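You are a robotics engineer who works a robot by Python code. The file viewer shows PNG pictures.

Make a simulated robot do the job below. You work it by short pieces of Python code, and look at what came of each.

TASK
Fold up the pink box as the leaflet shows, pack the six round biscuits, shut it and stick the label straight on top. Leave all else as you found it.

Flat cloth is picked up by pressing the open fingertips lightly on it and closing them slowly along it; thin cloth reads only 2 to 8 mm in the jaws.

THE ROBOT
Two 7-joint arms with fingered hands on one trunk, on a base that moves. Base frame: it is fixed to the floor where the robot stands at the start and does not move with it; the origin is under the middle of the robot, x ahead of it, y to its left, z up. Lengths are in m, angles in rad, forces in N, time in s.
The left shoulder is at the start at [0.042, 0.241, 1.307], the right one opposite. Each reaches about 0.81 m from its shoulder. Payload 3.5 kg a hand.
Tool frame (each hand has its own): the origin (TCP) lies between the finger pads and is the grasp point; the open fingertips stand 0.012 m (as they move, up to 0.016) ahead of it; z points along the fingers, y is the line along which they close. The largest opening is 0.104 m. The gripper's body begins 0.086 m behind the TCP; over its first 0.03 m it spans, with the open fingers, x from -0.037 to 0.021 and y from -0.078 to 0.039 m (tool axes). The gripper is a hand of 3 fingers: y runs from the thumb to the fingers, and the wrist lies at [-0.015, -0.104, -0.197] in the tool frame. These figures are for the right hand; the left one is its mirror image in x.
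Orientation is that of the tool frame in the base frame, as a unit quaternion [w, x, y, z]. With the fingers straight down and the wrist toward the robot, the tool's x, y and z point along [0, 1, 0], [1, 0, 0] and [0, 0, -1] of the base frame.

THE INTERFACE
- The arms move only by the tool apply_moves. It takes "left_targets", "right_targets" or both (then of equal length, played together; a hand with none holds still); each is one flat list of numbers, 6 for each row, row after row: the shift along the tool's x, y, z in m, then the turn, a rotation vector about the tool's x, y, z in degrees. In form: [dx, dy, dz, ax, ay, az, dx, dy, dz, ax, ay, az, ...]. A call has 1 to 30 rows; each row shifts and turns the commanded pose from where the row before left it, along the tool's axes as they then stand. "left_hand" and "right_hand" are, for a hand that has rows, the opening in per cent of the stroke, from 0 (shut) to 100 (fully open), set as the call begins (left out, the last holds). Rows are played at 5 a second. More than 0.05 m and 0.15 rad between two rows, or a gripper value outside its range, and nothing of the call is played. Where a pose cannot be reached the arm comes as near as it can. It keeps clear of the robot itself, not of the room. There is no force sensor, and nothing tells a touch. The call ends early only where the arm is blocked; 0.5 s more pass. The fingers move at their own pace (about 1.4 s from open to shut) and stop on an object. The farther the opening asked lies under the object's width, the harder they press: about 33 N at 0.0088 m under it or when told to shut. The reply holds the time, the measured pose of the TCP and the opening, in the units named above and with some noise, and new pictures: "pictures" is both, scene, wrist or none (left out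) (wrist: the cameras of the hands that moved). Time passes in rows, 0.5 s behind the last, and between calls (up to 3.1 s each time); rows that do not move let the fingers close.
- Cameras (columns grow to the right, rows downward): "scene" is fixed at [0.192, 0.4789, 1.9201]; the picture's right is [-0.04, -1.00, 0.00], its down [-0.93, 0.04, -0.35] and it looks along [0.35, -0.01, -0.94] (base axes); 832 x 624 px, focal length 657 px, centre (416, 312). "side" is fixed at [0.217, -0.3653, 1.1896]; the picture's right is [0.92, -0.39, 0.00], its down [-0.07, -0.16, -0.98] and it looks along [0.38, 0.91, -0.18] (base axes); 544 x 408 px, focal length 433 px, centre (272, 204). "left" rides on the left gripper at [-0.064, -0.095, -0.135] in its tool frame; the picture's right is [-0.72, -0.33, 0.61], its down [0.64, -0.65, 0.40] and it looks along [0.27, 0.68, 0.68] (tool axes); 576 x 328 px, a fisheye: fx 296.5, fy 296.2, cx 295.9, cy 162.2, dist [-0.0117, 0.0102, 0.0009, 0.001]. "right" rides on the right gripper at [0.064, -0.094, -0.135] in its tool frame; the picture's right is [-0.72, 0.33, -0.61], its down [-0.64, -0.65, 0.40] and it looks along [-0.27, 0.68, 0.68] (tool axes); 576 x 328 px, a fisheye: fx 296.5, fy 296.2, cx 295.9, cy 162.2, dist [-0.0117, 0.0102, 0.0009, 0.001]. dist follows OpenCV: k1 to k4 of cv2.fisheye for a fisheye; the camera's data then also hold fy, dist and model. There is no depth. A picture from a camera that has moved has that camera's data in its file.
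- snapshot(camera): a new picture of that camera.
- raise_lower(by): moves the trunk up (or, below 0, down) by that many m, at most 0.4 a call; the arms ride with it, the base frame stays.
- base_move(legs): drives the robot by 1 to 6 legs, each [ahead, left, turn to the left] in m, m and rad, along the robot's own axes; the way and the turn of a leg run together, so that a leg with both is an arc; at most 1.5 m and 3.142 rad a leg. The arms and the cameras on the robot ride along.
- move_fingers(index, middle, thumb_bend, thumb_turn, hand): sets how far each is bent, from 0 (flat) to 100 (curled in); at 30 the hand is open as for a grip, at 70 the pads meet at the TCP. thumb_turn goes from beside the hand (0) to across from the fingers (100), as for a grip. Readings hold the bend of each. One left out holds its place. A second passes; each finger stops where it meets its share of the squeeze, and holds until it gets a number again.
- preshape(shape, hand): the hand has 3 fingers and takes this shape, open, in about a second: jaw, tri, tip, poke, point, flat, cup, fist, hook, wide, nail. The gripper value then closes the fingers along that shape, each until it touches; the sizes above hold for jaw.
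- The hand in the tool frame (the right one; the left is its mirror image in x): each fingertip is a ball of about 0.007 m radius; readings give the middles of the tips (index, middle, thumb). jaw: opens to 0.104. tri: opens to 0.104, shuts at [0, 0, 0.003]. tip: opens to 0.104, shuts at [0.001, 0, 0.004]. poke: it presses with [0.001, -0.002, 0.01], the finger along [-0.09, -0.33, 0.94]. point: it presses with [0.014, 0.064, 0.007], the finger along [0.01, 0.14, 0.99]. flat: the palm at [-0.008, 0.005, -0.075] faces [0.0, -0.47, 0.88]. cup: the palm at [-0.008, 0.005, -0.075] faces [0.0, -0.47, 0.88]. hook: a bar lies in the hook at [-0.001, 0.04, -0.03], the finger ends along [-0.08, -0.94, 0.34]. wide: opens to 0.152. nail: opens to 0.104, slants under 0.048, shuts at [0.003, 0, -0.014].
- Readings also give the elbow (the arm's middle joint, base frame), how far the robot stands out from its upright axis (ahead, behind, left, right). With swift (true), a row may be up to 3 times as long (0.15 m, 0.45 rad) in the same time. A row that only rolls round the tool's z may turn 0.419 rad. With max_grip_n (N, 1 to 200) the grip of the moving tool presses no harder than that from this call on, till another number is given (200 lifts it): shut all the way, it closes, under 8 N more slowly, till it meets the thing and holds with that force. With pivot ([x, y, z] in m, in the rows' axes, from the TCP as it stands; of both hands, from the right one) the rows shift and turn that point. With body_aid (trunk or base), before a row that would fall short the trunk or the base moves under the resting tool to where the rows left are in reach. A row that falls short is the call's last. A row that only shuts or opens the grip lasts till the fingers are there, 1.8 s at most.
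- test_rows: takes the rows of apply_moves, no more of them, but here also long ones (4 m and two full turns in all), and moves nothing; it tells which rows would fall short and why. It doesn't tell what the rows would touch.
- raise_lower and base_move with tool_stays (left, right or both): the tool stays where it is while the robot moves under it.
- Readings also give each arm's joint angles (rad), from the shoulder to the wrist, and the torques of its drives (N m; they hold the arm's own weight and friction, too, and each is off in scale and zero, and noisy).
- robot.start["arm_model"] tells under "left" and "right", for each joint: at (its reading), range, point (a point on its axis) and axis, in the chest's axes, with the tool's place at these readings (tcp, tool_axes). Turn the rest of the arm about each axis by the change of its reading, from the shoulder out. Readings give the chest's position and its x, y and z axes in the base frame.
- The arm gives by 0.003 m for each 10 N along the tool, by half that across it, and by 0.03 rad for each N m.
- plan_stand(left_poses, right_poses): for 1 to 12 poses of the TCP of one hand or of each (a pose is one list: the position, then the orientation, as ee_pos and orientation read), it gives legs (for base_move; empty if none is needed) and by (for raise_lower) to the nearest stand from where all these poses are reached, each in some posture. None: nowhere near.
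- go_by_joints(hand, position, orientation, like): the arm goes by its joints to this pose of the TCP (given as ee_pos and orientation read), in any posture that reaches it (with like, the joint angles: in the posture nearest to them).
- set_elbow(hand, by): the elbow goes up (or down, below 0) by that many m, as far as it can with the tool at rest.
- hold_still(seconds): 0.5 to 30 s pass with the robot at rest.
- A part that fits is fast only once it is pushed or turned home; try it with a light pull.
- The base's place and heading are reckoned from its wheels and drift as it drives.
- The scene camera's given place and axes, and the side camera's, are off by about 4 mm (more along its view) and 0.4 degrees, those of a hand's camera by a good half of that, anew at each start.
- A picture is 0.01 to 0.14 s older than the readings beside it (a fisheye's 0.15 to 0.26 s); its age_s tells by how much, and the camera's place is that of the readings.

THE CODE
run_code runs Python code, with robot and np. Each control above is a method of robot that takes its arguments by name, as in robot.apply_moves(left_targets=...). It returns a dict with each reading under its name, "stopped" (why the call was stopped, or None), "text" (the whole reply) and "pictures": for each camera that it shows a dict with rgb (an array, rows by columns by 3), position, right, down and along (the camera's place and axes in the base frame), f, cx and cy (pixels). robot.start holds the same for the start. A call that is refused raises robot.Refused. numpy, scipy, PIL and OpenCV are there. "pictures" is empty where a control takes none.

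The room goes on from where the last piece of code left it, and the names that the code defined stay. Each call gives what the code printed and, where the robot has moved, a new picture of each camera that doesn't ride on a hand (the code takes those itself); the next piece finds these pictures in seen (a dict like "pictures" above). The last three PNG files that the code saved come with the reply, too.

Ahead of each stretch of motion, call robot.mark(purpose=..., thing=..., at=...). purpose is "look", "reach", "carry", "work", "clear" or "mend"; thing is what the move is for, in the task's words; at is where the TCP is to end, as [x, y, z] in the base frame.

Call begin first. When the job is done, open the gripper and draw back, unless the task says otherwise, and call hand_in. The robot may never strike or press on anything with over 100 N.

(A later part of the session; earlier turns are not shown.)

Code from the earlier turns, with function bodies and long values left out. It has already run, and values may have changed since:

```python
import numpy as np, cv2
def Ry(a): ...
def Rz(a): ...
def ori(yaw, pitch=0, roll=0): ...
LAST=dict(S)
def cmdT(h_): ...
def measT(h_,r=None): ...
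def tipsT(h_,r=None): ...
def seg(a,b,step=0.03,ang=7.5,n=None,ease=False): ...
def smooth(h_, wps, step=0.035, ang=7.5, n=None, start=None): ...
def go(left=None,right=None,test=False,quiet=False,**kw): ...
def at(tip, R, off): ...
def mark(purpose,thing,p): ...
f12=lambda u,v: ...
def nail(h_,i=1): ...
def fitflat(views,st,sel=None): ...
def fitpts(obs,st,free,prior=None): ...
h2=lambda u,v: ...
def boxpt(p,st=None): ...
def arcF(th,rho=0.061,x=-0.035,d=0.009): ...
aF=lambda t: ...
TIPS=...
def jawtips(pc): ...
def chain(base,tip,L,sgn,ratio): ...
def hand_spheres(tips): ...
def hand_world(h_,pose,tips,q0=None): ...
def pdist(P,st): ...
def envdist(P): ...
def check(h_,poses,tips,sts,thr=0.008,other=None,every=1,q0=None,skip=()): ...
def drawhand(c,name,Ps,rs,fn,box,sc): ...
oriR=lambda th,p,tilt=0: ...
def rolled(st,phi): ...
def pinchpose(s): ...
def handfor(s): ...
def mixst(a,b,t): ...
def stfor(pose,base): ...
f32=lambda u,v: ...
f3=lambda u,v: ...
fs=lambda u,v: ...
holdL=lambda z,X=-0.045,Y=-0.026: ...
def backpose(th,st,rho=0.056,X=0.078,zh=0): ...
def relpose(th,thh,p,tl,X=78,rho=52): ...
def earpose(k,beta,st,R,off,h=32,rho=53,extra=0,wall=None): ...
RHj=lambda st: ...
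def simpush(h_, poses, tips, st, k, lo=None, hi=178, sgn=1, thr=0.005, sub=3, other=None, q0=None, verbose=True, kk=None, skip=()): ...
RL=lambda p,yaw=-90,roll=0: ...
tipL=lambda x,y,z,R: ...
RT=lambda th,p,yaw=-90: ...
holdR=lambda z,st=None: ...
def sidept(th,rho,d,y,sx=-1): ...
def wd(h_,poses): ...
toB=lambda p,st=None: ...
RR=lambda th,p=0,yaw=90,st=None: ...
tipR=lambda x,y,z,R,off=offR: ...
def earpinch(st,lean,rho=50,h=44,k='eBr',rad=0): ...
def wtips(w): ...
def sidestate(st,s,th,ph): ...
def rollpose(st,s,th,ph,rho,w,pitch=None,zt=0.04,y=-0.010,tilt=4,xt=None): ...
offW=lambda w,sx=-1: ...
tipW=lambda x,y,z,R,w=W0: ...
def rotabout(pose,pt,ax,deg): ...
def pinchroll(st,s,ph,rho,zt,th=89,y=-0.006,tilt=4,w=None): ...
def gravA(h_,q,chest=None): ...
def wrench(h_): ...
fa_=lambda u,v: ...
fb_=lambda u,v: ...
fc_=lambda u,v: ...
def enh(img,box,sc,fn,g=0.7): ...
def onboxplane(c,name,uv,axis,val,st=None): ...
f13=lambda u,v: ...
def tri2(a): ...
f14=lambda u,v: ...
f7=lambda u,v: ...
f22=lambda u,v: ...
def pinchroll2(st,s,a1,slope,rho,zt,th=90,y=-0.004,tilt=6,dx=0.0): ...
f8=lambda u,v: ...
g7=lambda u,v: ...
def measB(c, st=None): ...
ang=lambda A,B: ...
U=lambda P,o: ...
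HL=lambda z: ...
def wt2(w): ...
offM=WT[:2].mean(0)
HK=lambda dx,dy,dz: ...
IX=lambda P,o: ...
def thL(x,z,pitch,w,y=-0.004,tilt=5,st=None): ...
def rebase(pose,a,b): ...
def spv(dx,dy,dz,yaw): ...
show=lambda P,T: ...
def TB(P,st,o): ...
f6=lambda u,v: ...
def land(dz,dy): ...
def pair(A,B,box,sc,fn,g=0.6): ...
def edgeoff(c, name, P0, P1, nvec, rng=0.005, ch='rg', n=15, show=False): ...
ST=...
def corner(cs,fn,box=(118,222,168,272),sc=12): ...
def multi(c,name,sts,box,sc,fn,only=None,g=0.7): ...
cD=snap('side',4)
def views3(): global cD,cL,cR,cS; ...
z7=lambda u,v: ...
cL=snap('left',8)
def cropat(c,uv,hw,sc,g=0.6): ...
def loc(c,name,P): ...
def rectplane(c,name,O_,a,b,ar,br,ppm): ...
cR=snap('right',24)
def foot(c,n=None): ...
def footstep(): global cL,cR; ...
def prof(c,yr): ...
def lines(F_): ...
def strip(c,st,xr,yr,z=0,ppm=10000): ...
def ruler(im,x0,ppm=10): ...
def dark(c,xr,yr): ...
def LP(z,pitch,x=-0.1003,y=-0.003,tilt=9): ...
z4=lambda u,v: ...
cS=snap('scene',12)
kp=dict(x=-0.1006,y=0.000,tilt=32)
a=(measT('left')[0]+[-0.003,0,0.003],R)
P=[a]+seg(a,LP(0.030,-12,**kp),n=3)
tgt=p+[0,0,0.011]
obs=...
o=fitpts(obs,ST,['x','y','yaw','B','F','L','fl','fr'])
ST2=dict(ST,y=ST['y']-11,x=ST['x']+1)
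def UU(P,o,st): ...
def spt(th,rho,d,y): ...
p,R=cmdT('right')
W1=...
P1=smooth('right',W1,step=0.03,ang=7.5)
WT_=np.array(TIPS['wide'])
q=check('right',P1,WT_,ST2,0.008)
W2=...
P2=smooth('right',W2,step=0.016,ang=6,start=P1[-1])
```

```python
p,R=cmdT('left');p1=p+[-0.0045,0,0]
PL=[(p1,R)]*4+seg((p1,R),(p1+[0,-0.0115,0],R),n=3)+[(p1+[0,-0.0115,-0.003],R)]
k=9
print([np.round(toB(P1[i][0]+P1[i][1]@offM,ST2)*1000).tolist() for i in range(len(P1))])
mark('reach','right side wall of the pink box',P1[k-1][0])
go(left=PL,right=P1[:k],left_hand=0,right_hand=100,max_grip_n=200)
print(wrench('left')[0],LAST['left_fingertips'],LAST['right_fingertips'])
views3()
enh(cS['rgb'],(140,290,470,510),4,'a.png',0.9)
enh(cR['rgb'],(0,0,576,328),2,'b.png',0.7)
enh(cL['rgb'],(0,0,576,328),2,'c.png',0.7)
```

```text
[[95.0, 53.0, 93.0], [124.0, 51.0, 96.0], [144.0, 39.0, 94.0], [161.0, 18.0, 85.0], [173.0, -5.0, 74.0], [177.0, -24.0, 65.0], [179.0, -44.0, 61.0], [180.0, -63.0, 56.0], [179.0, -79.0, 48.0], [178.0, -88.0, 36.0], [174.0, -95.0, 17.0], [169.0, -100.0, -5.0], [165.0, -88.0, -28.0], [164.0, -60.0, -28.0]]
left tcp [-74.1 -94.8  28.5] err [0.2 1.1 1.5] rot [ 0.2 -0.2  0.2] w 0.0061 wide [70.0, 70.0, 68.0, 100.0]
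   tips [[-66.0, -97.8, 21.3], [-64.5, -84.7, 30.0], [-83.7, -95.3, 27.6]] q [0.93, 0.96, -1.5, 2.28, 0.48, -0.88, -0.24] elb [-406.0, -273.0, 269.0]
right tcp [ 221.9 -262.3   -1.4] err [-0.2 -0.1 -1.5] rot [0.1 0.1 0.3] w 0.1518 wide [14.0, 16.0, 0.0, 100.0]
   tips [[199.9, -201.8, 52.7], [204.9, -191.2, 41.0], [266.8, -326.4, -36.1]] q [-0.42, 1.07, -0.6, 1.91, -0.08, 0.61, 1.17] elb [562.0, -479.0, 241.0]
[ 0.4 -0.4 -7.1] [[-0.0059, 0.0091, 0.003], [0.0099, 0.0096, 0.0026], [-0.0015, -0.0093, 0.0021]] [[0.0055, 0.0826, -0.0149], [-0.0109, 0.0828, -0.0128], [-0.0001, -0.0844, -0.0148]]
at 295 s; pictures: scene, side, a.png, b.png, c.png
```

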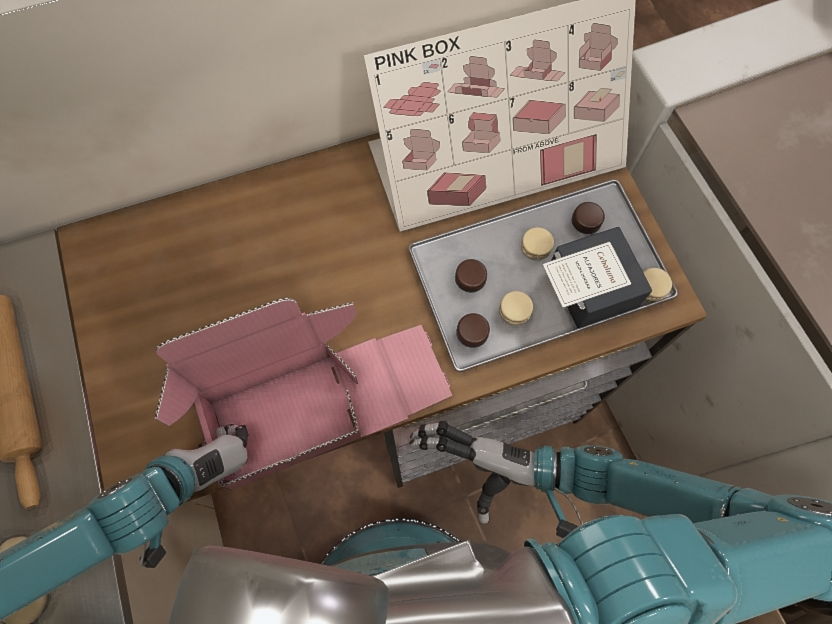

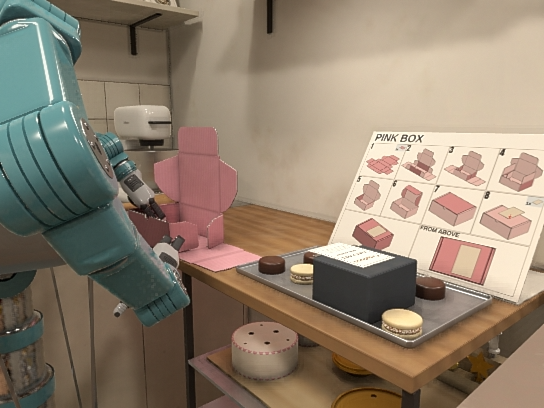

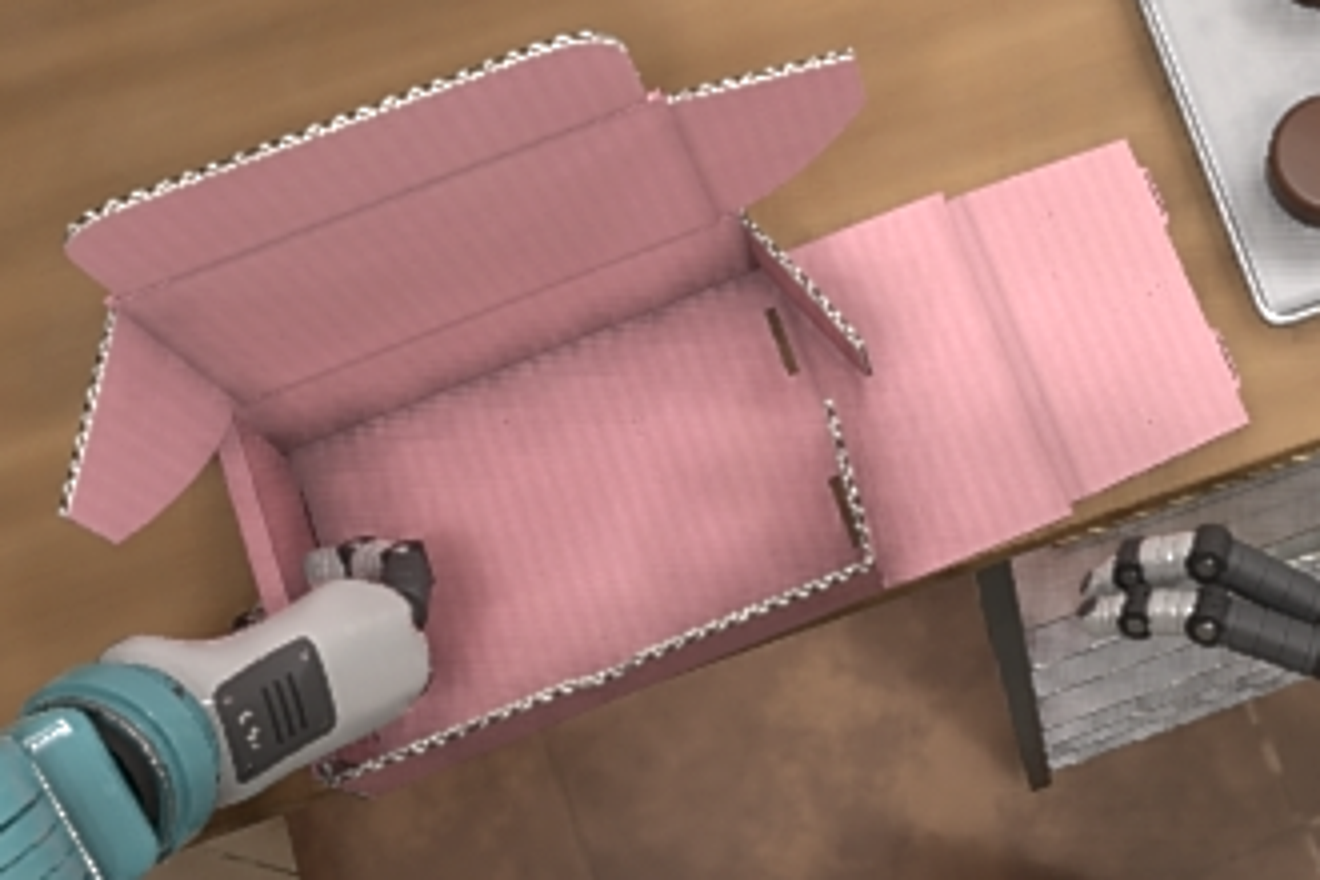

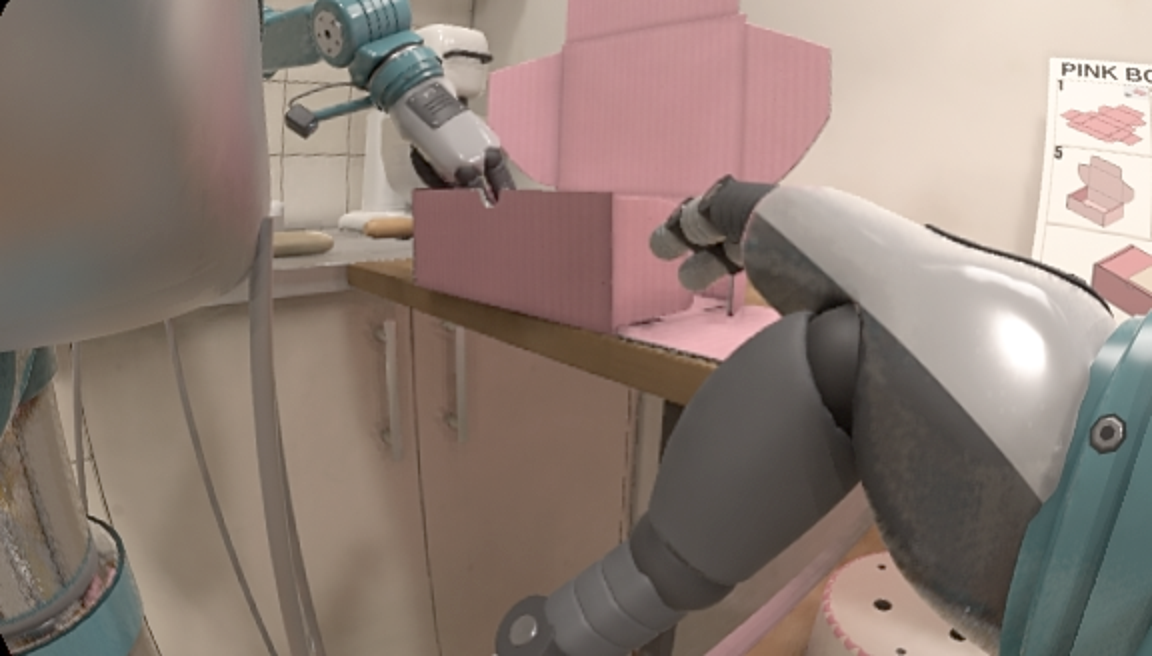

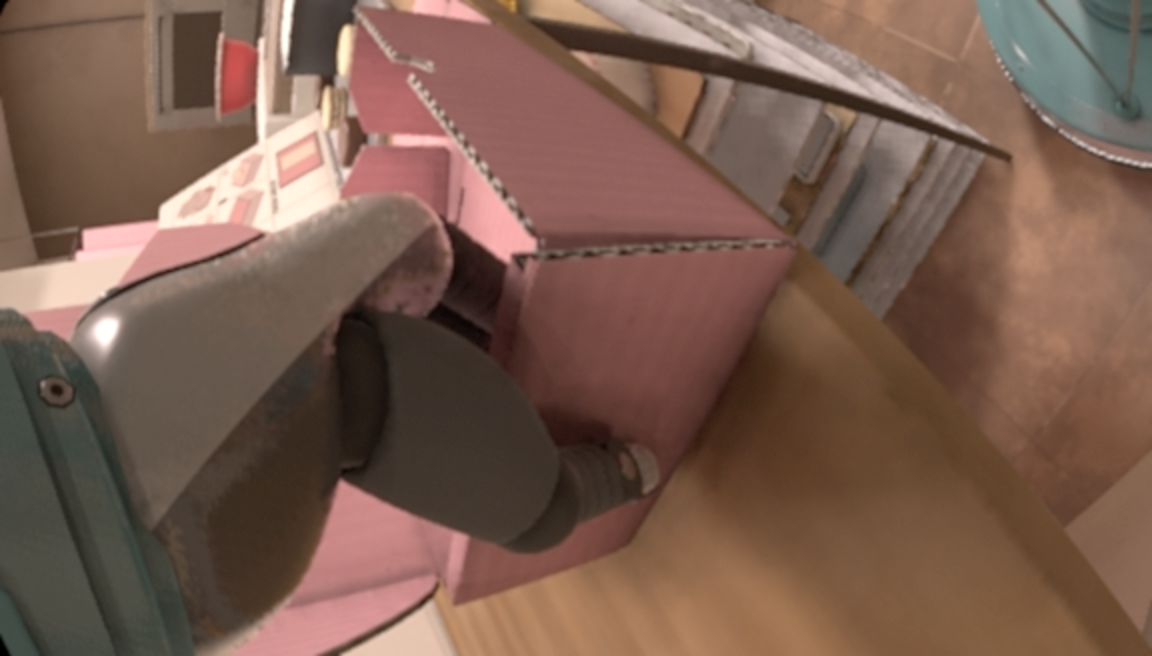

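```python
obs=[(cS,'scene','Ir',(255.7,63.8),z4(1125,139)),(cS,'scene','Ir',(255.7,-63.8),z4(1250,423)),(cS,'scene','Or',(177.9,70.8),z4(942,192)),(cS,'scene','Or',(177.9,-70.8),z4(1072,514)),(cS,'scene','base',(97.2,22),z4(794,375)),(cS,'scene','base',(97.2,51),z4(771,308)),(cS,'scene','base',(97.2,-22),z4(834,477)),(cS,'scene','B',(100.7,143),z4(741,211)),(cS,'scene','F',(100.7,-142.7),z4(871,564)),(cS,'scene','F',(-100.7,-142.7),z4(330,783)),(cS,'scene','fr',(156.8,250),z4(853,52)),(cS,'scene','fl',(-156.8,250),z4(60,513)),(cS,'scene','fl',(-156.8,203),z4(118,543)),(cS,'scene','L',(93,279),z4(657,93)),(cS,'scene','L',(-93,279),z4(107,302)),(cS,'scene','eBr',(165.7,124.7),z4(865,355)),(cS,'scene','eFr',(165.7,-124.7),z4(829,400))]
o=fitpts(obs,dict(ST,yaw=3),['x','y','yaw','B','F','L','fl','fr','eBr','eFr'])
ST.update(o);RB=Rz(ST['yaw'])
multi(cS,'scene',[ST],(140,290,470,510),4,'a.png',g=0.9)
multi(cD,'side',[None,ST],(150,195,260,280),7,'b.png',only=['F','eFr','eBr','base','B','Or'])
def earpt(beta,rho=0.05,z=0.043,d=0.009):
    a=np.radians(beta-90);u=np.array([-np.sin(a),-np.cos(a)]);n=np.array([np.cos(a),-np.sin(a)])
    xy=np.array([0.1007,0.069])+rho*u+d*n;return (xy[0],xy[1],z)
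W=[UU((0.168,-0.02,0.052),(52,30,32),ST),UU(earpt(58),(66,28,22),ST),UU(earpt(85),(70,26,18),ST),UU(earpt(114),(72,26,16),ST)]
PE=smooth('right',W,step=0.025,ang=7.5)
print(len(PE));simpush('right',PE,WT_,ST,'eBr',lo=ST['eBr'])
```

```text
{'x': 25.9, 'y': -90.0, 'yaw': 2.8, 'B': 93.1, 'F': 86.5, 'L': -3.7, 'fl': 54.0, 'fr': -1.3, 'eBr': 68.8, 'eFr': 84.8} res [ 0.3 -0.2  0.2 -0.1 -0.1  0.   0.2  0.   0.2 -0.1 -0.3  0.2 -0.2 -0.1  0.1  1.2  0.5 -0.2 -0.7  0.2  0.2 -0.1  0.5  0.4 -0.7  0.3  1.4 -0.4 -0.8 -0.4 -1.
 -1.1  0.   0. ]
10
0 eBr 69   
1 eBr 69   
2 eBr 69   
3 eBr 69   
4 eBr 69   
5 eBr 69   table/thumb2 -21, disp/wrist 2, label/wrist -12
6 eBr 69   table/thumb3 -40, tray/thumb1 -4, label/wrist -15
7 eBr 69   table/thumb3 -41, tray/thumb1 -10, label/wrist 1
8 eBr 88 index3  Ir/thumb2 -9, table/thumb3 -36, tray/thumb2 4
9 eBr 116 middle3  Ir/thumb2 -10, table/thumb3 -36
q [0.81, 0.86, -1.32, 1.54, -0.77, 0.75, 1.73]
at 295 s; pictures: a.png, b.png
```

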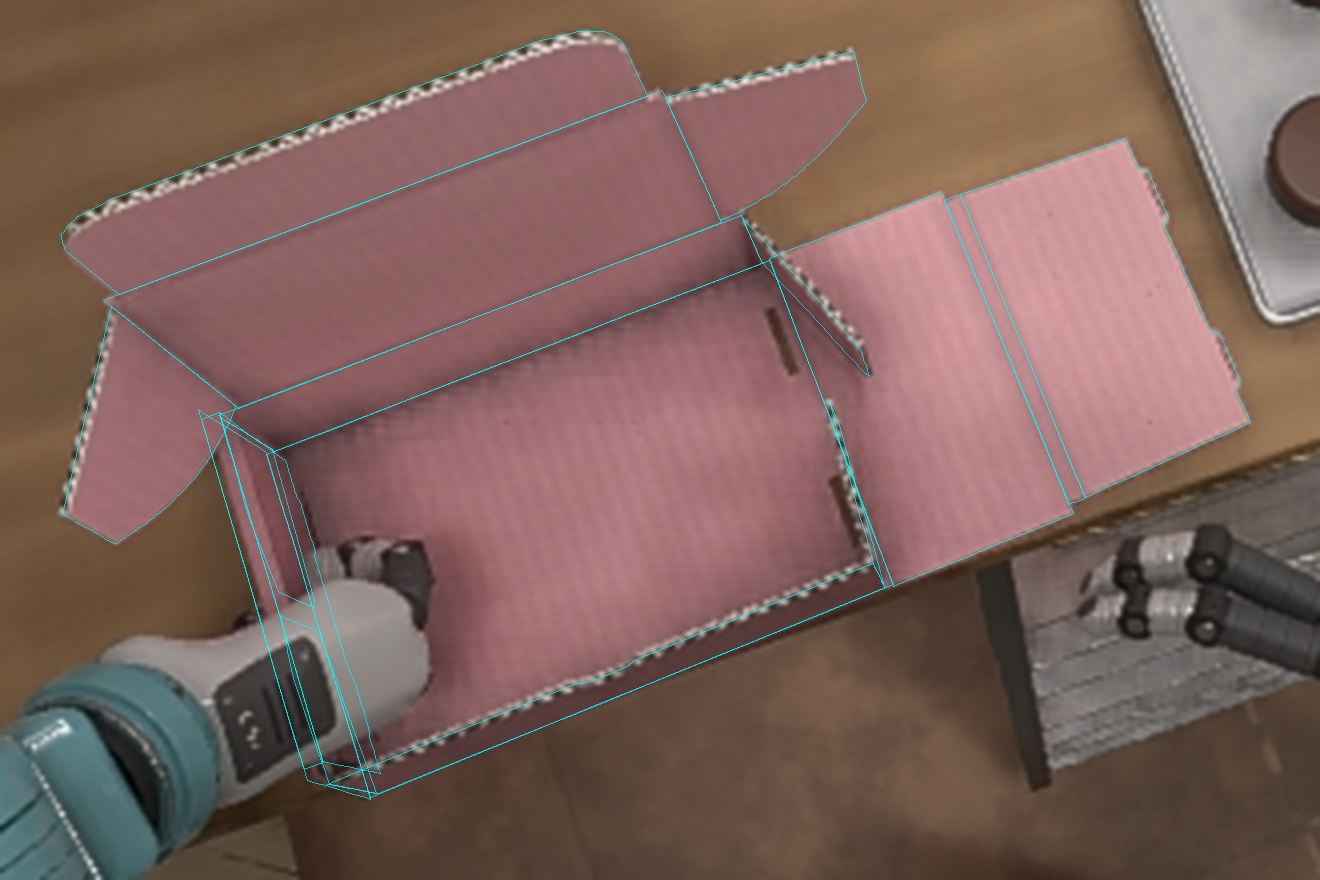

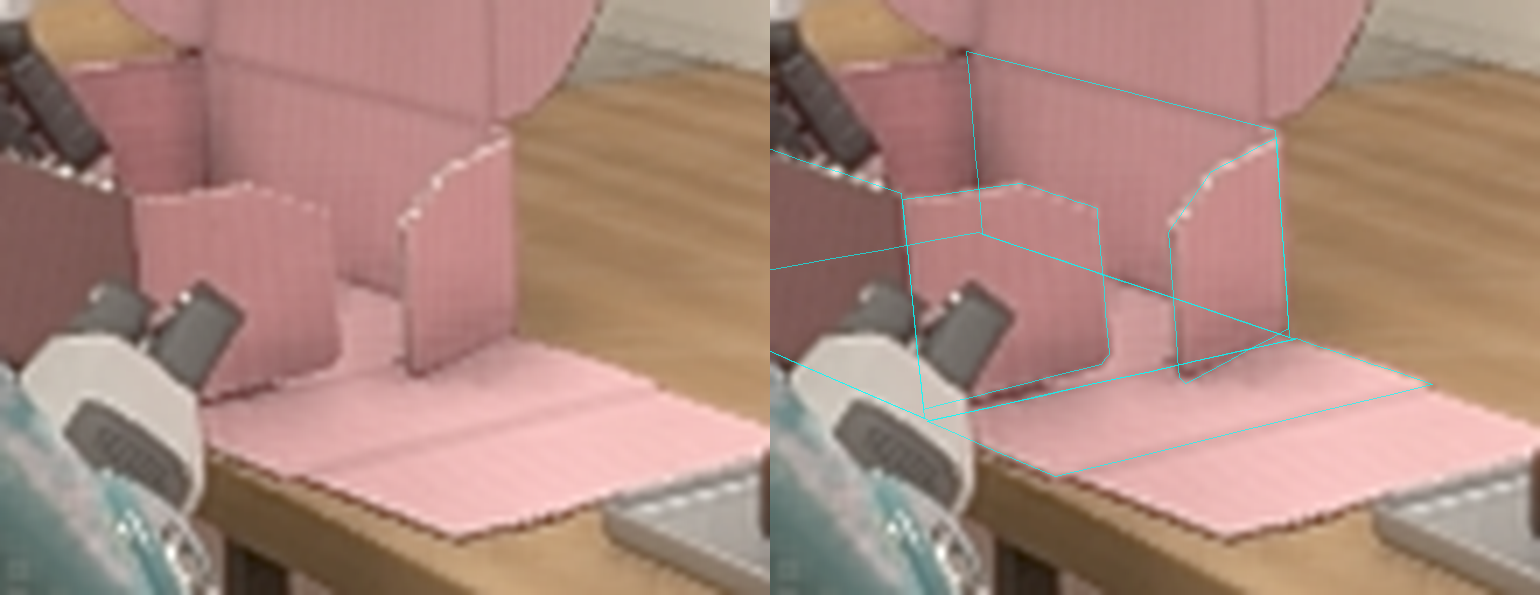

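```python
ST.update(B=91.5,L=-2.2,Ol=90)
SH=np.array(TIPS['shut']);offS=np.array([-0.0025,0.007,0.004])
def US(P,o,st=None):
    st=st or ST;return at(boxpt(P,st),Rz(st['yaw'])@ori(*o),offS)
for o_ in ((40,30,35),(50,25,28),(45,18,35)):
    W=[US((0.178,-0.070,0.040),o_),US((0.160,0.0,0.044),o_),US(earpt(60,0.048),o_),US(earpt(88,0.048),o_),US(earpt(116,0.046),o_)]
    PE=smooth('right',W,step=0.03,ang=7.5)
    print(o_,len(PE),(ori(*o_)[:,2]).round(2),ori(*o_)[:,1].round(2))
    tps=[wt2(max(0,0.152-0.022*(i+1))) if i<6 else SH for i in range(len(PE))]
    check('right',PE[:7],np.array(tps[:7]),ST,0.008)
    simpush('right',PE[6:],SH,ST,'eBr',lo=ST['eBr'])
```

```text
(40, 30, 35) 10 [-0.7  -0.05 -0.71] [-0.56  0.66  0.5 ]
0   
1   
2   
3   
4   
5   
6  [0.7, 1.0, -1.3, 1.7, -0.3, 0.5, 1.6] 
0 eBr 69   
1 eBr 69   
2 eBr 88 index2  
3 eBr 123 index2  eFr/thumb2 5, fr/middle1 4
q [0.87, 0.87, -1.48, 1.73, -0.2, 0.29, 1.63]
(50, 25, 28) 10 [-0.59 -0.12 -0.8 ] [-0.69  0.58  0.42]
0   
1   
2   
3   
4   
5   
6  [1.0, 1.0, -1.5, 1.8, -0.5, 0.5, 1.9] 
0 eBr 69   
1 eBr 69   
2 eBr 92 index2  fr/middle1 4
3 eBr 126 index2  fr/middle1 -0
q [1.12, 0.84, -1.7, 1.73, -0.39, 0.3, 1.85]
(45, 18, 35) 10 [-0.58 -0.23 -0.78] [-0.67  0.67  0.31]
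0   
1   
2   
3   
4   
5   
6  [1.1, 1.0, -1.7, 1.7, -0.5, 0.5, 2.0] 
0 eBr 69   
1 eBr 69   
2 eBr 92 index2  fr/middle1 2
3 eBr 130 index2  fr/middle1 -9
q [1.26, 0.81, -1.86, 1.71, -0.28, 0.3, 1.97]
at 295 s; pictures: none, as the robot has not moved
```

```python
o_=(38,32,38)
W=[US((0.178,-0.070,0.042),o_),US((0.160,0.0,0.046),o_),US(earpt(60,0.049,0.046),o_),US(earpt(88,0.049,0.046),o_),US(earpt(113,0.047,0.046),o_)]
PE=smooth('right',W,step=0.03,ang=7.5)
simpush('right',PE[6:],SH,ST,'eBr',lo=ST['eBr'])
mark('mend','right back ear of the pink box',PE[-1][0])
go(right=PE,right_hand=0,quiet=True)
# back out; the left hand turns the box meanwhile
p,R=cmdT('left');a=(p+[0,0,0.003],R);b=(a[0],Rz(-8.5)@R)
ST2=dict(ST,x=26.3,y=-104.5,yaw=-5.2)
back=[US(earpt(85,0.049,0.046),o_),US((0.150,0.010,0.048),o_),US((0.178,-0.050,0.046),o_),(boxpt((0.190,-0.125,0.030),ST2),Rz(-5)@ori(38,40,42))]
PB=smooth('right',back,step=0.035,ang=7.5)
n=len(PB);PL=[(p,R)]*(n-5)+[a]+seg(a,b,n=3)+[(b[0]-[0,0,0.004],b[1])]
print(n)
mark('reach','right side wall of the pink box',PB[-1][0])
go(left=PL,right=PB)
print(wrench('left')[0])
views3()
enh(cS['rgb'],(140,290,470,510),4,'a.png',0.9)
enh(cD['rgb'],(150,195,260,280),8,'b.png',0.7)
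```

```text
0 eBr 69   
1 eBr 69   
2 eBr 85 index3  
3 eBr 119 index2  eFr/thumb2 4
q [0.79, 0.87, -1.4, 1.71, -0.17, 0.35, 1.59]
7
left tcp [-74.1 -94.8  29.5] err [0.2 1.1 3.5] rot [ 0.3 -0.2  0. ] w 0.006 wide [70.0, 70.0, 68.0, 100.0]
   tips [[-66.6, -99.0, 22.3], [-65.1, -85.5, 30.7], [-83.7, -93.8, 28.6]] q [1.0, 0.99, -1.56, 2.24, 0.63, -0.75, -0.45] elb [-413.0, -276.0, 284.0]
right tcp [ 203.  -246.7   28.6] err [-1.2 -0.5 -1.4] rot [ 0.2 -0.1 -0.1] w 0.0657 wide [65.0, 69.0, 1.0, 99.0]
   tips [[191.3, -242.3, 37.8], [200.7, -233.3, 26.1], [233.8, -291.9, -13.1]] q [-0.42, 1.05, -0.54, 1.99, -0.15, 0.61, 1.1] elb [557.0, -477.0, 239.0]
[ 1.5  1.4 -8.7]
at 302 s; pictures: scene, side, a.png, b.png
```

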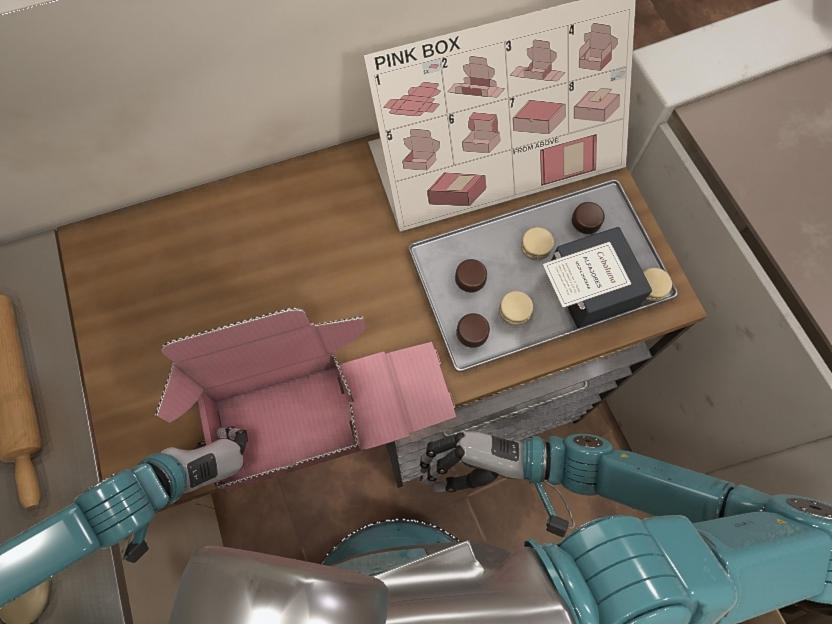

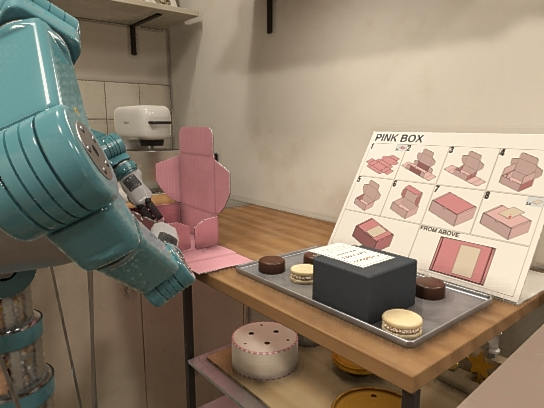

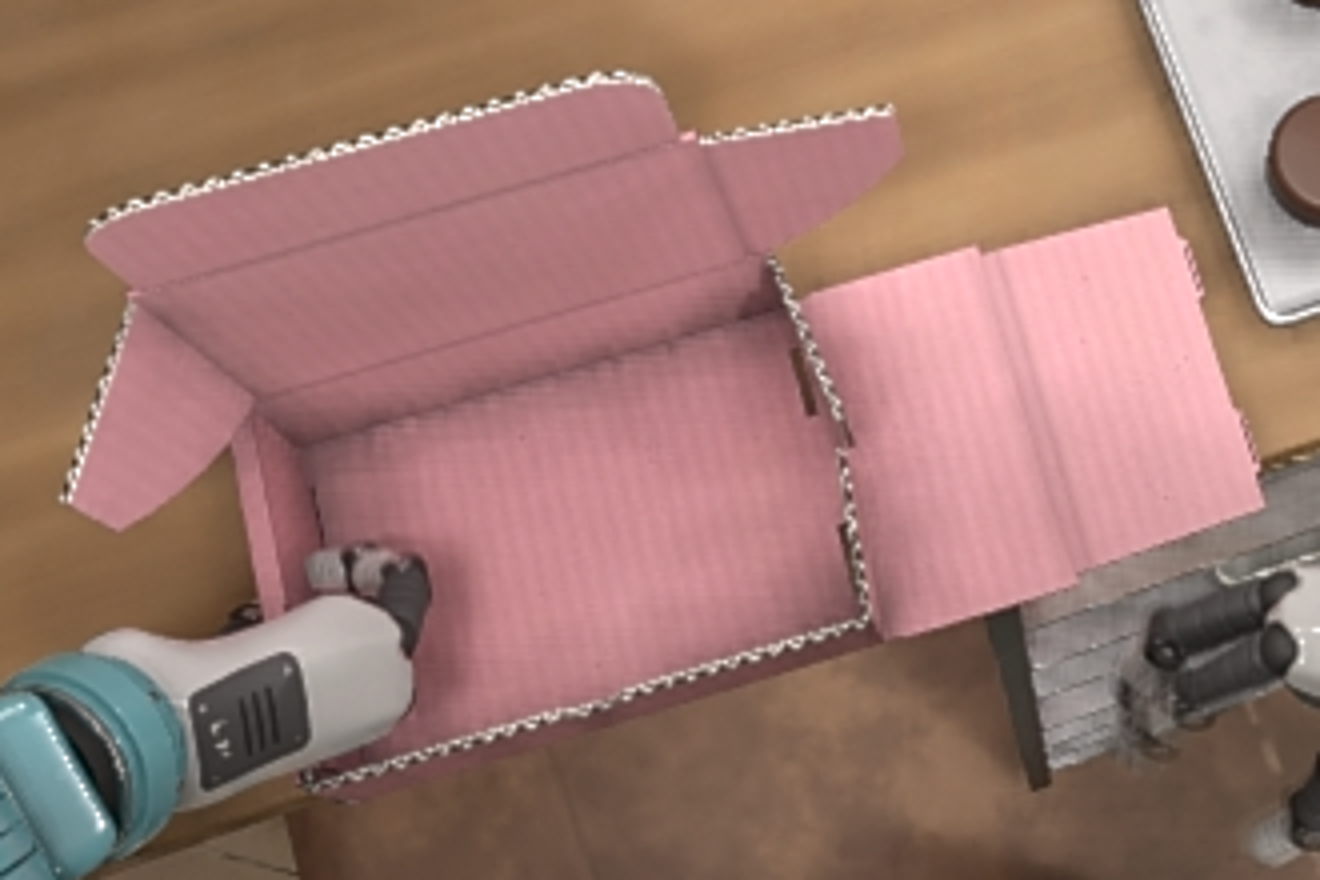

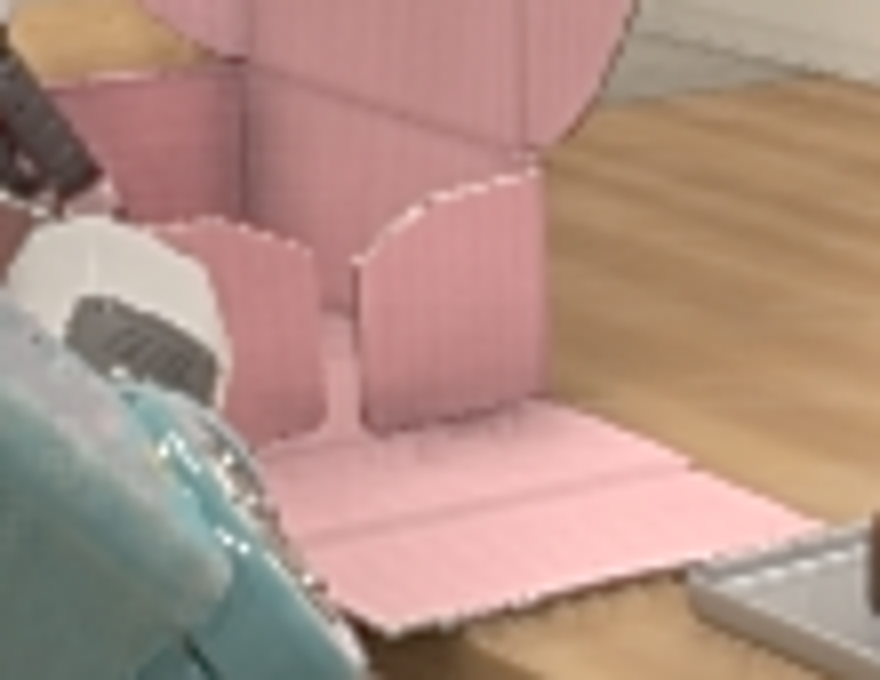

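```python
obs=[(cS,'scene','Ir',(255.7,63.8),z4(1166,207)),(cS,'scene','Ir',(255.7,-63.8),z4(1264,506)),(cS,'scene','Or',(177.9,70.8),z4(976,246)),(cS,'scene','Or',(177.9,-70.8),z4(1078,581)),(cS,'scene','base',(97.2,22),z4(812,415)),(cS,'scene','base',(97.2,51),z4(795,348)),(cS,'scene','base',(97.2,-22),z4(843,524)),(cS,'scene','B',(100.7,143),z4(769,254)),(cS,'scene','F',(100.7,-142.7),z4(866,622)),(cS,'scene','F',(-100.7,-142.7),z4(311,788)),(cS,'scene','fr',(156.8,250),z4(891,106)),(cS,'scene','fl',(-156.8,250),z4(61,499)),(cS,'scene','fl',(-156.8,203),z4(120,531)),(cS,'scene','L',(93,279),z4(692,133)),(cS,'scene','L',(-93,279),z4(132,293)),(cS,'scene','eBr',(165.7,124.7),z4(845,432)),(cS,'scene','eFr',(165.7,-124.7),z4(841,450))]
o=fitpts(obs,ST2,['x','y','yaw','B','F','L','fl','fr','eBr','eFr'])
ST.update(o);ST.update(B=min(o['B'],91.5),L=o['L']+o['B']-min(o['B'],91.5));RB=Rz(ST['yaw'])
print('edge at X=165',boxpt((0.165,-0.0708,0)))
W1=[UU((0.176,-0.100,0.030),(38,42,41),ST),UU((0.170,-0.100,0.0),(41,49,37),ST),UU((0.165,-0.087,-0.028),(42,54,34),ST),UU((0.164,-0.062,-0.028),(42,54,34),ST)]
P1=smooth('right',W1,step=0.022,ang=7.5)
q=check('right',P1,WT_,ST,0.008)
W2=[UU(spt(th,rho,0.0095,y),o_,ST) for th,rho,y,o_ in ((15,0.060,-0.060,(44,52,33)),(40,0.061,-0.056,(50,47,30)),(65,0.064,-0.042,(60,38,23)),(85,0.066,-0.028,(72,28,14)))]
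P2=smooth('right',W2,step=0.016,ang=6,start=P1[-1])
print(len(P1),len(P2))
simpush('right',P2,WT_,dict(ST,Or=0),'Or',q0=q)
```

```text
{'x': 25.8, 'y': -98.7, 'yaw': -2.7, 'B': 94.2, 'F': 86.2, 'L': -5.6, 'fl': 54.0, 'fr': -2.0, 'eBr': 83.0, 'eFr': 85.2} res [ 0.5 -0.   0.5  0.4  0.4 -0.4  0.   0.5  0.3  0.1 -0.1 -0.4 -0.3 -0.4  0.9  1.   0.9 -0.4 -1.1  0.5  0.4 -0.1  0.5  0.5 -1.   0.6  1.1 -0.3 -2.1 -0.3 -0.6
 -1.5 -0.  -0.2]
edge at X=165 [ 0.1873 -0.1772  0.    ]
0   
1   
2   
3   
4   
5   
6   
7  [0.1, 0.7, -1.0, 1.1, -0.0, 1.2, 0.7] table/middle3 -2
8 9
0 Or 3   Rr/index2 1, Ir/index2 3, table/middle3 -2
1 Or 15 index2  Rr/index2 2, Ir/index2 3, table/middle3 -3
2 Or 26 index3  Rr/index2 1, Ir/index2 2, table/middle3 5
3 Or 39 index3  Rr/index3 3, Ir/index2 4
4 Or 51 index3  Rr/index3 4
5 Or 62 index3  Rr/index3 4
6 Or 71 index3  Rr/index3 4
7 Or 78 index3  Rr/index3 2
8 Or 85 index3  Rr/index3 2
q [0.62, 1.13, -1.29, 1.92, -0.68, 0.5, 1.61]
at 302 s; pictures: none, as the robot has not moved
```

```python
p,R=cmdT('left');a=(p+[0,0,0.004],R);b=(a[0]+[0,-0.002,0],Rz(-4.5)@R)
ST2=dict(ST,x=25.6,y=-104.5,yaw=-5.3)
W1=[UU((0.176,-0.100,0.030),(38,42,41),ST2),UU((0.170,-0.100,0.0),(41,49,37),ST2),UU((0.165,-0.087,-0.028),(42,54,34),ST2),UU((0.164,-0.060,-0.028),(42,54,34),ST2)]
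P1=smooth('right',W1,step=0.022,ang=7.5)
q=check('right',P1,WT_,ST2,0.008)
PL=[a]+seg(a,b,n=2)+[(b[0]-[0,0,0.003],b[1]),(b[0]-[0,0,0.006],b[1])]
mark('reach','right side wall of the pink box',P1[-1][0])
go(left=PL,right=P1,right_hand=100)
print(wrench('left')[0],wrench('right')[0])
views3()
enh(cS['rgb'],(140,290,470,510),4,'a.png',0.9)
enh(cR['rgb'],(0,0,576,328),2,'b.png',0.7)
```

```text
0   
1   
2   
3   
4   
5   
6   
7  [0.0, 0.7, -1.0, 1.2, 0.1, 1.1, 0.6] 
left tcp [-73.5 -96.9  27.9] err [0.8 1.  3.9] rot [ 0.5 -0.6 -0. ] w 0.0053 wide [70.0, 70.0, 68.0, 100.0]
   tips [[-65.5, -100.5, 21.1], [-63.8, -88.3, 29.2], [-82.9, -95.1, 26.9]] q [1.04, 1.01, -1.59, 2.23, 0.72, -0.69, -0.57] elb [-419.0, -273.0, 289.0]
right tcp [ 198.5 -218.6 -100.6] err [-2.  -0.5  0.6] rot [-0.1  0.1  0.2] w 0.1517 wide [14.0, 16.0, 0.0, 100.0]
   tips [[180.0, -188.6, -25.4], [184.4, -173.1, -31.0], [240.8, -260.6, -160.3]] q [-0.11, 0.58, -0.65, 1.16, -0.29, 1.15, 0.84] elb [459.0, -449.0, 129.0]
[  0.8   1.9 -12.8] [ 1.6 -0.3  0.3]
at 304 s; pictures: scene, side, a.png, b.png
```

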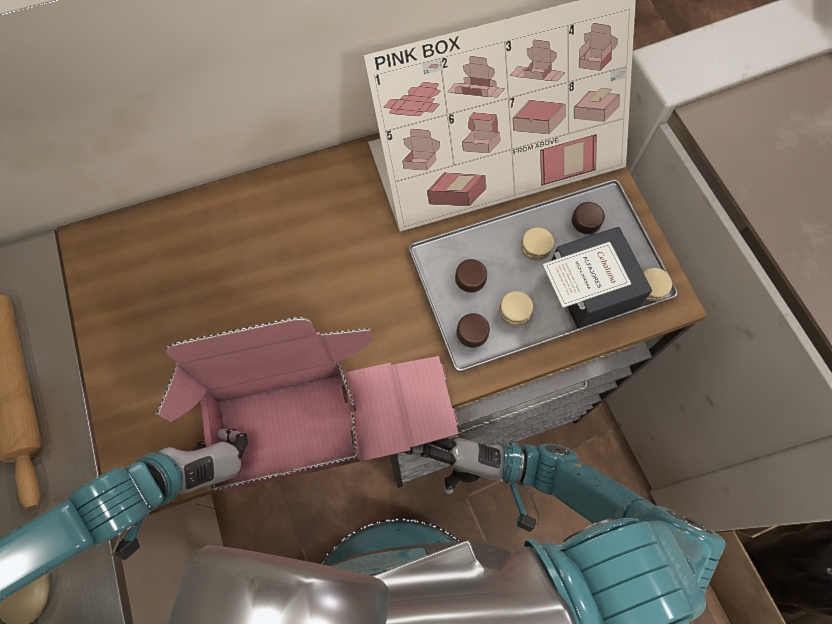

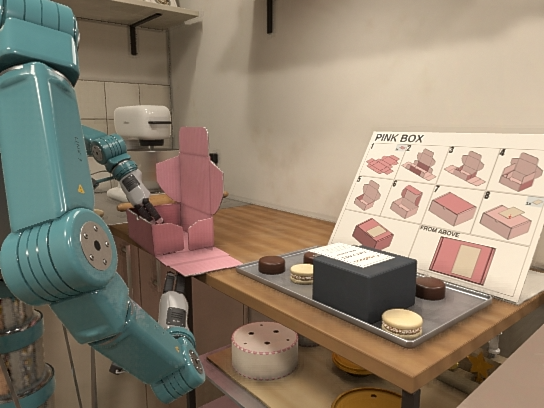

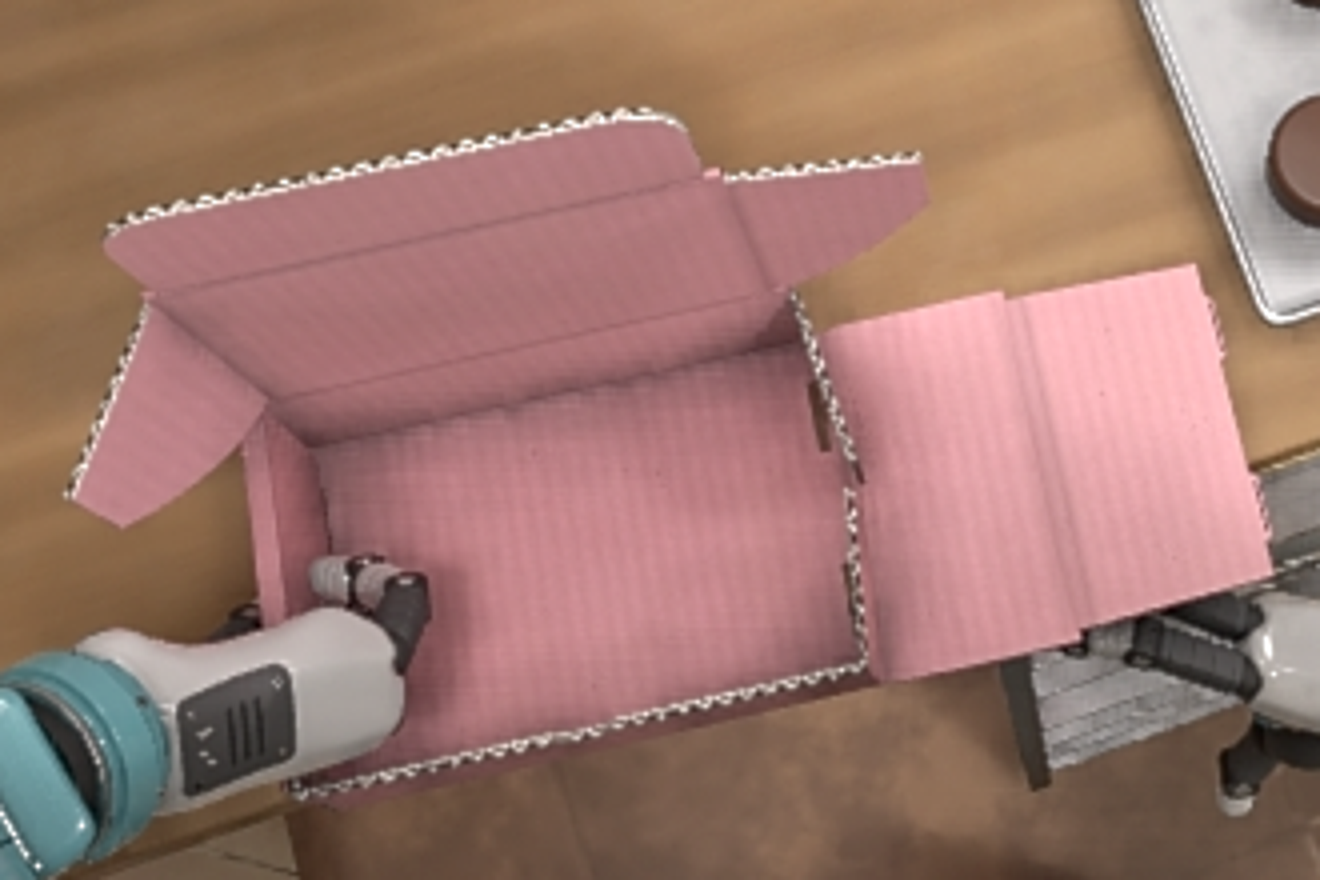

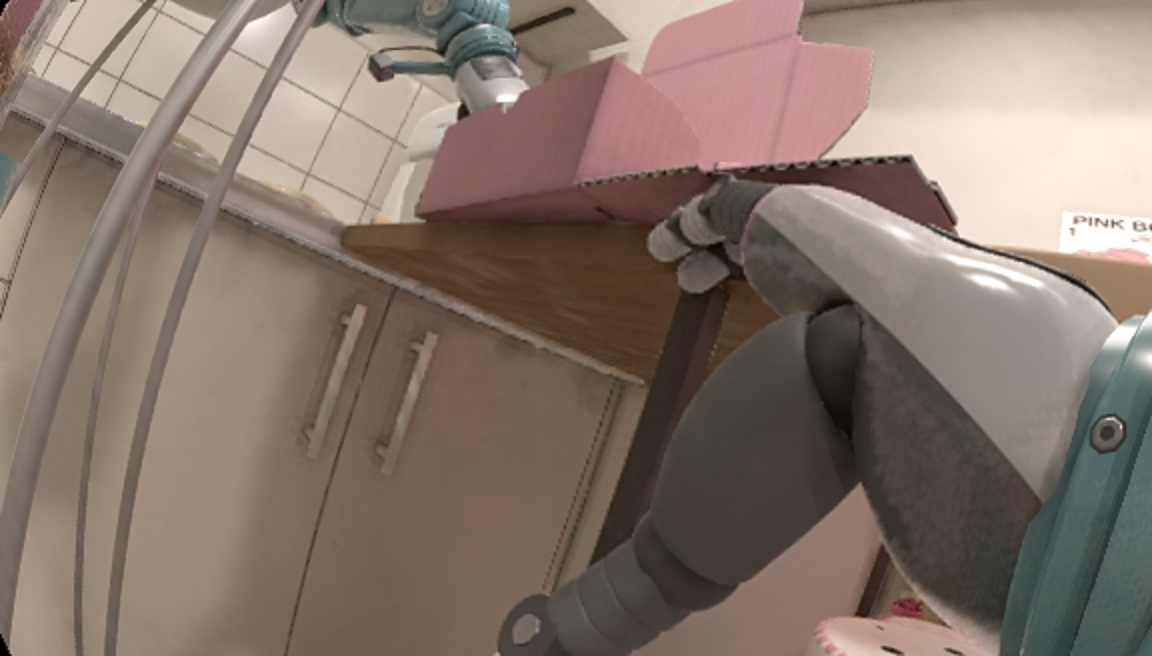

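```python
obs=[(cS,'scene','Ir',(255.7,63.8),z4(1196,264)),(cS,'scene','Ir',(255.7,-63.8),z4(1271,571)),(cS,'scene','Or',(177.9,70.8),z4(1002,290)),(cS,'scene','Or',(177.9,-70.8),z4(1081,639)),(cS,'scene','base',(97.2,22),z4(826,451)),(cS,'scene','base',(97.2,51),z4(812,381)),(cS,'scene','base',(97.2,-22),z4(848,564)),(cS,'scene','B',(100.7,143),z4(791,290)),(cS,'scene','F',(100.7,-142.7),z4(862,665)),(cS,'scene','F',(-100.7,-142.7),z4(298,795)),(cS,'scene','fr',(156.8,250),z4(920,155)),(cS,'scene','fl',(-156.8,250),z4(66,495)),(cS,'scene','fl',(-156.8,203),z4(123,527)),(cS,'scene','L',(93,279),z4(717,171)),(cS,'scene','L',(-93,279),z4(146,293))]
o=fitpts(obs,ST2,['x','y','yaw','B','F','L','fl','fr'])
ST.update(o);ST.update(B=min(o['B'],92),L=o['L']+o['B']-min(o['B'],92));RB=Rz(ST['yaw'])
print((np.array([toB(t) for t in tipsT('right')])*1000).round(1).tolist())
W2=[UU(spt(th,rho,0.0095,y),o_,ST) for th,rho,y,o_ in ((15,0.060,-0.050,(45,52,33)),(40,0.061,-0.048,(52,47,29)),(65,0.064,-0.038,(62,38,22)),(85,0.066,-0.026,(74,28,14)))]
P2=smooth('right',W2,step=0.015,ang=6)
print(len(P2))
simpush('right',P2,WT_,dict(ST,Or=0),'Or')
```

```text
{'x': 25.4, 'y': -107.3, 'yaw': -6.6, 'B': 92.7, 'F': 86.9, 'L': -3.5, 'fl': 54.0, 'fr': -1.0} res [ 0.1 -0.1  0.9  1.   0.1 -0.2 -0.1 -0.1  0.  -0.   0.1 -0.2 -0.2 -0.8  0.5 -0.3  0.9 -0.2 -1.2  0.2  0.2 -0.   0.4  0.5 -0.8  0.3  0.9 -0.6 -1.6  0. ]
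[[162.9, -63.0, -25.4], [165.5, -47.1, -31.0], [231.6, -127.6, -160.3]]
9
0 Or 3   Rr/index2 0, Ir/index2 1
1 Or 14 index2  Rr/index2 0, Ir/index2 2
2 Or 25 index3  Rr/index2 0, Ir/index2 2
3 Or 37 index3  Rr/index2 3, Ir/index2 3
4 Or 49 index3  Rr/index3 3
5 Or 61 index3  Rr/index3 5
6 Or 70 index3  Rr/index3 4
7 Or 78 index3  Rr/index3 3
8 Or 85 index3  Rr/index3 2
q [0.58, 1.17, -1.32, 1.99, -0.66, 0.41, 1.57]
at 304 s; pictures: none, as the robot has not moved
```

```python
mark('work','right side wall of the pink box',P2[-1][0])
go(right=P2[:5])
print(wrench('left')[0],wrench('right')[0])
views3()
enh(cS['rgb'],(140,290,470,510),4,'a.png',0.9)
enh(cR['rgb'],(0,0,576,328),2,'b.png',0.7)
enh(cL['rgb'],(0,0,576,328),2,'c.png',0.7)
```

```text
right tcp [ 203.8 -212.9  -29.6] err [-0.9 -1.5 -1.5] rot [ 0.1 -0.  -0.2] w 0.1519 wide [14.0, 16.0, 0.0, 100.0]
   tips [[168.3, -180.2, 38.7], [173.2, -165.7, 33.2], [259.8, -253.1, -78.1]] q [-0.16, 0.91, -0.68, 1.71, -0.34, 0.74, 1.06] elb [535.0, -448.0, 194.0]
[  5.1   1.2 -13.3] [-1.9  1.1  1.4]
at 306 s; pictures: scene, side, a.png, b.png, c.png
```

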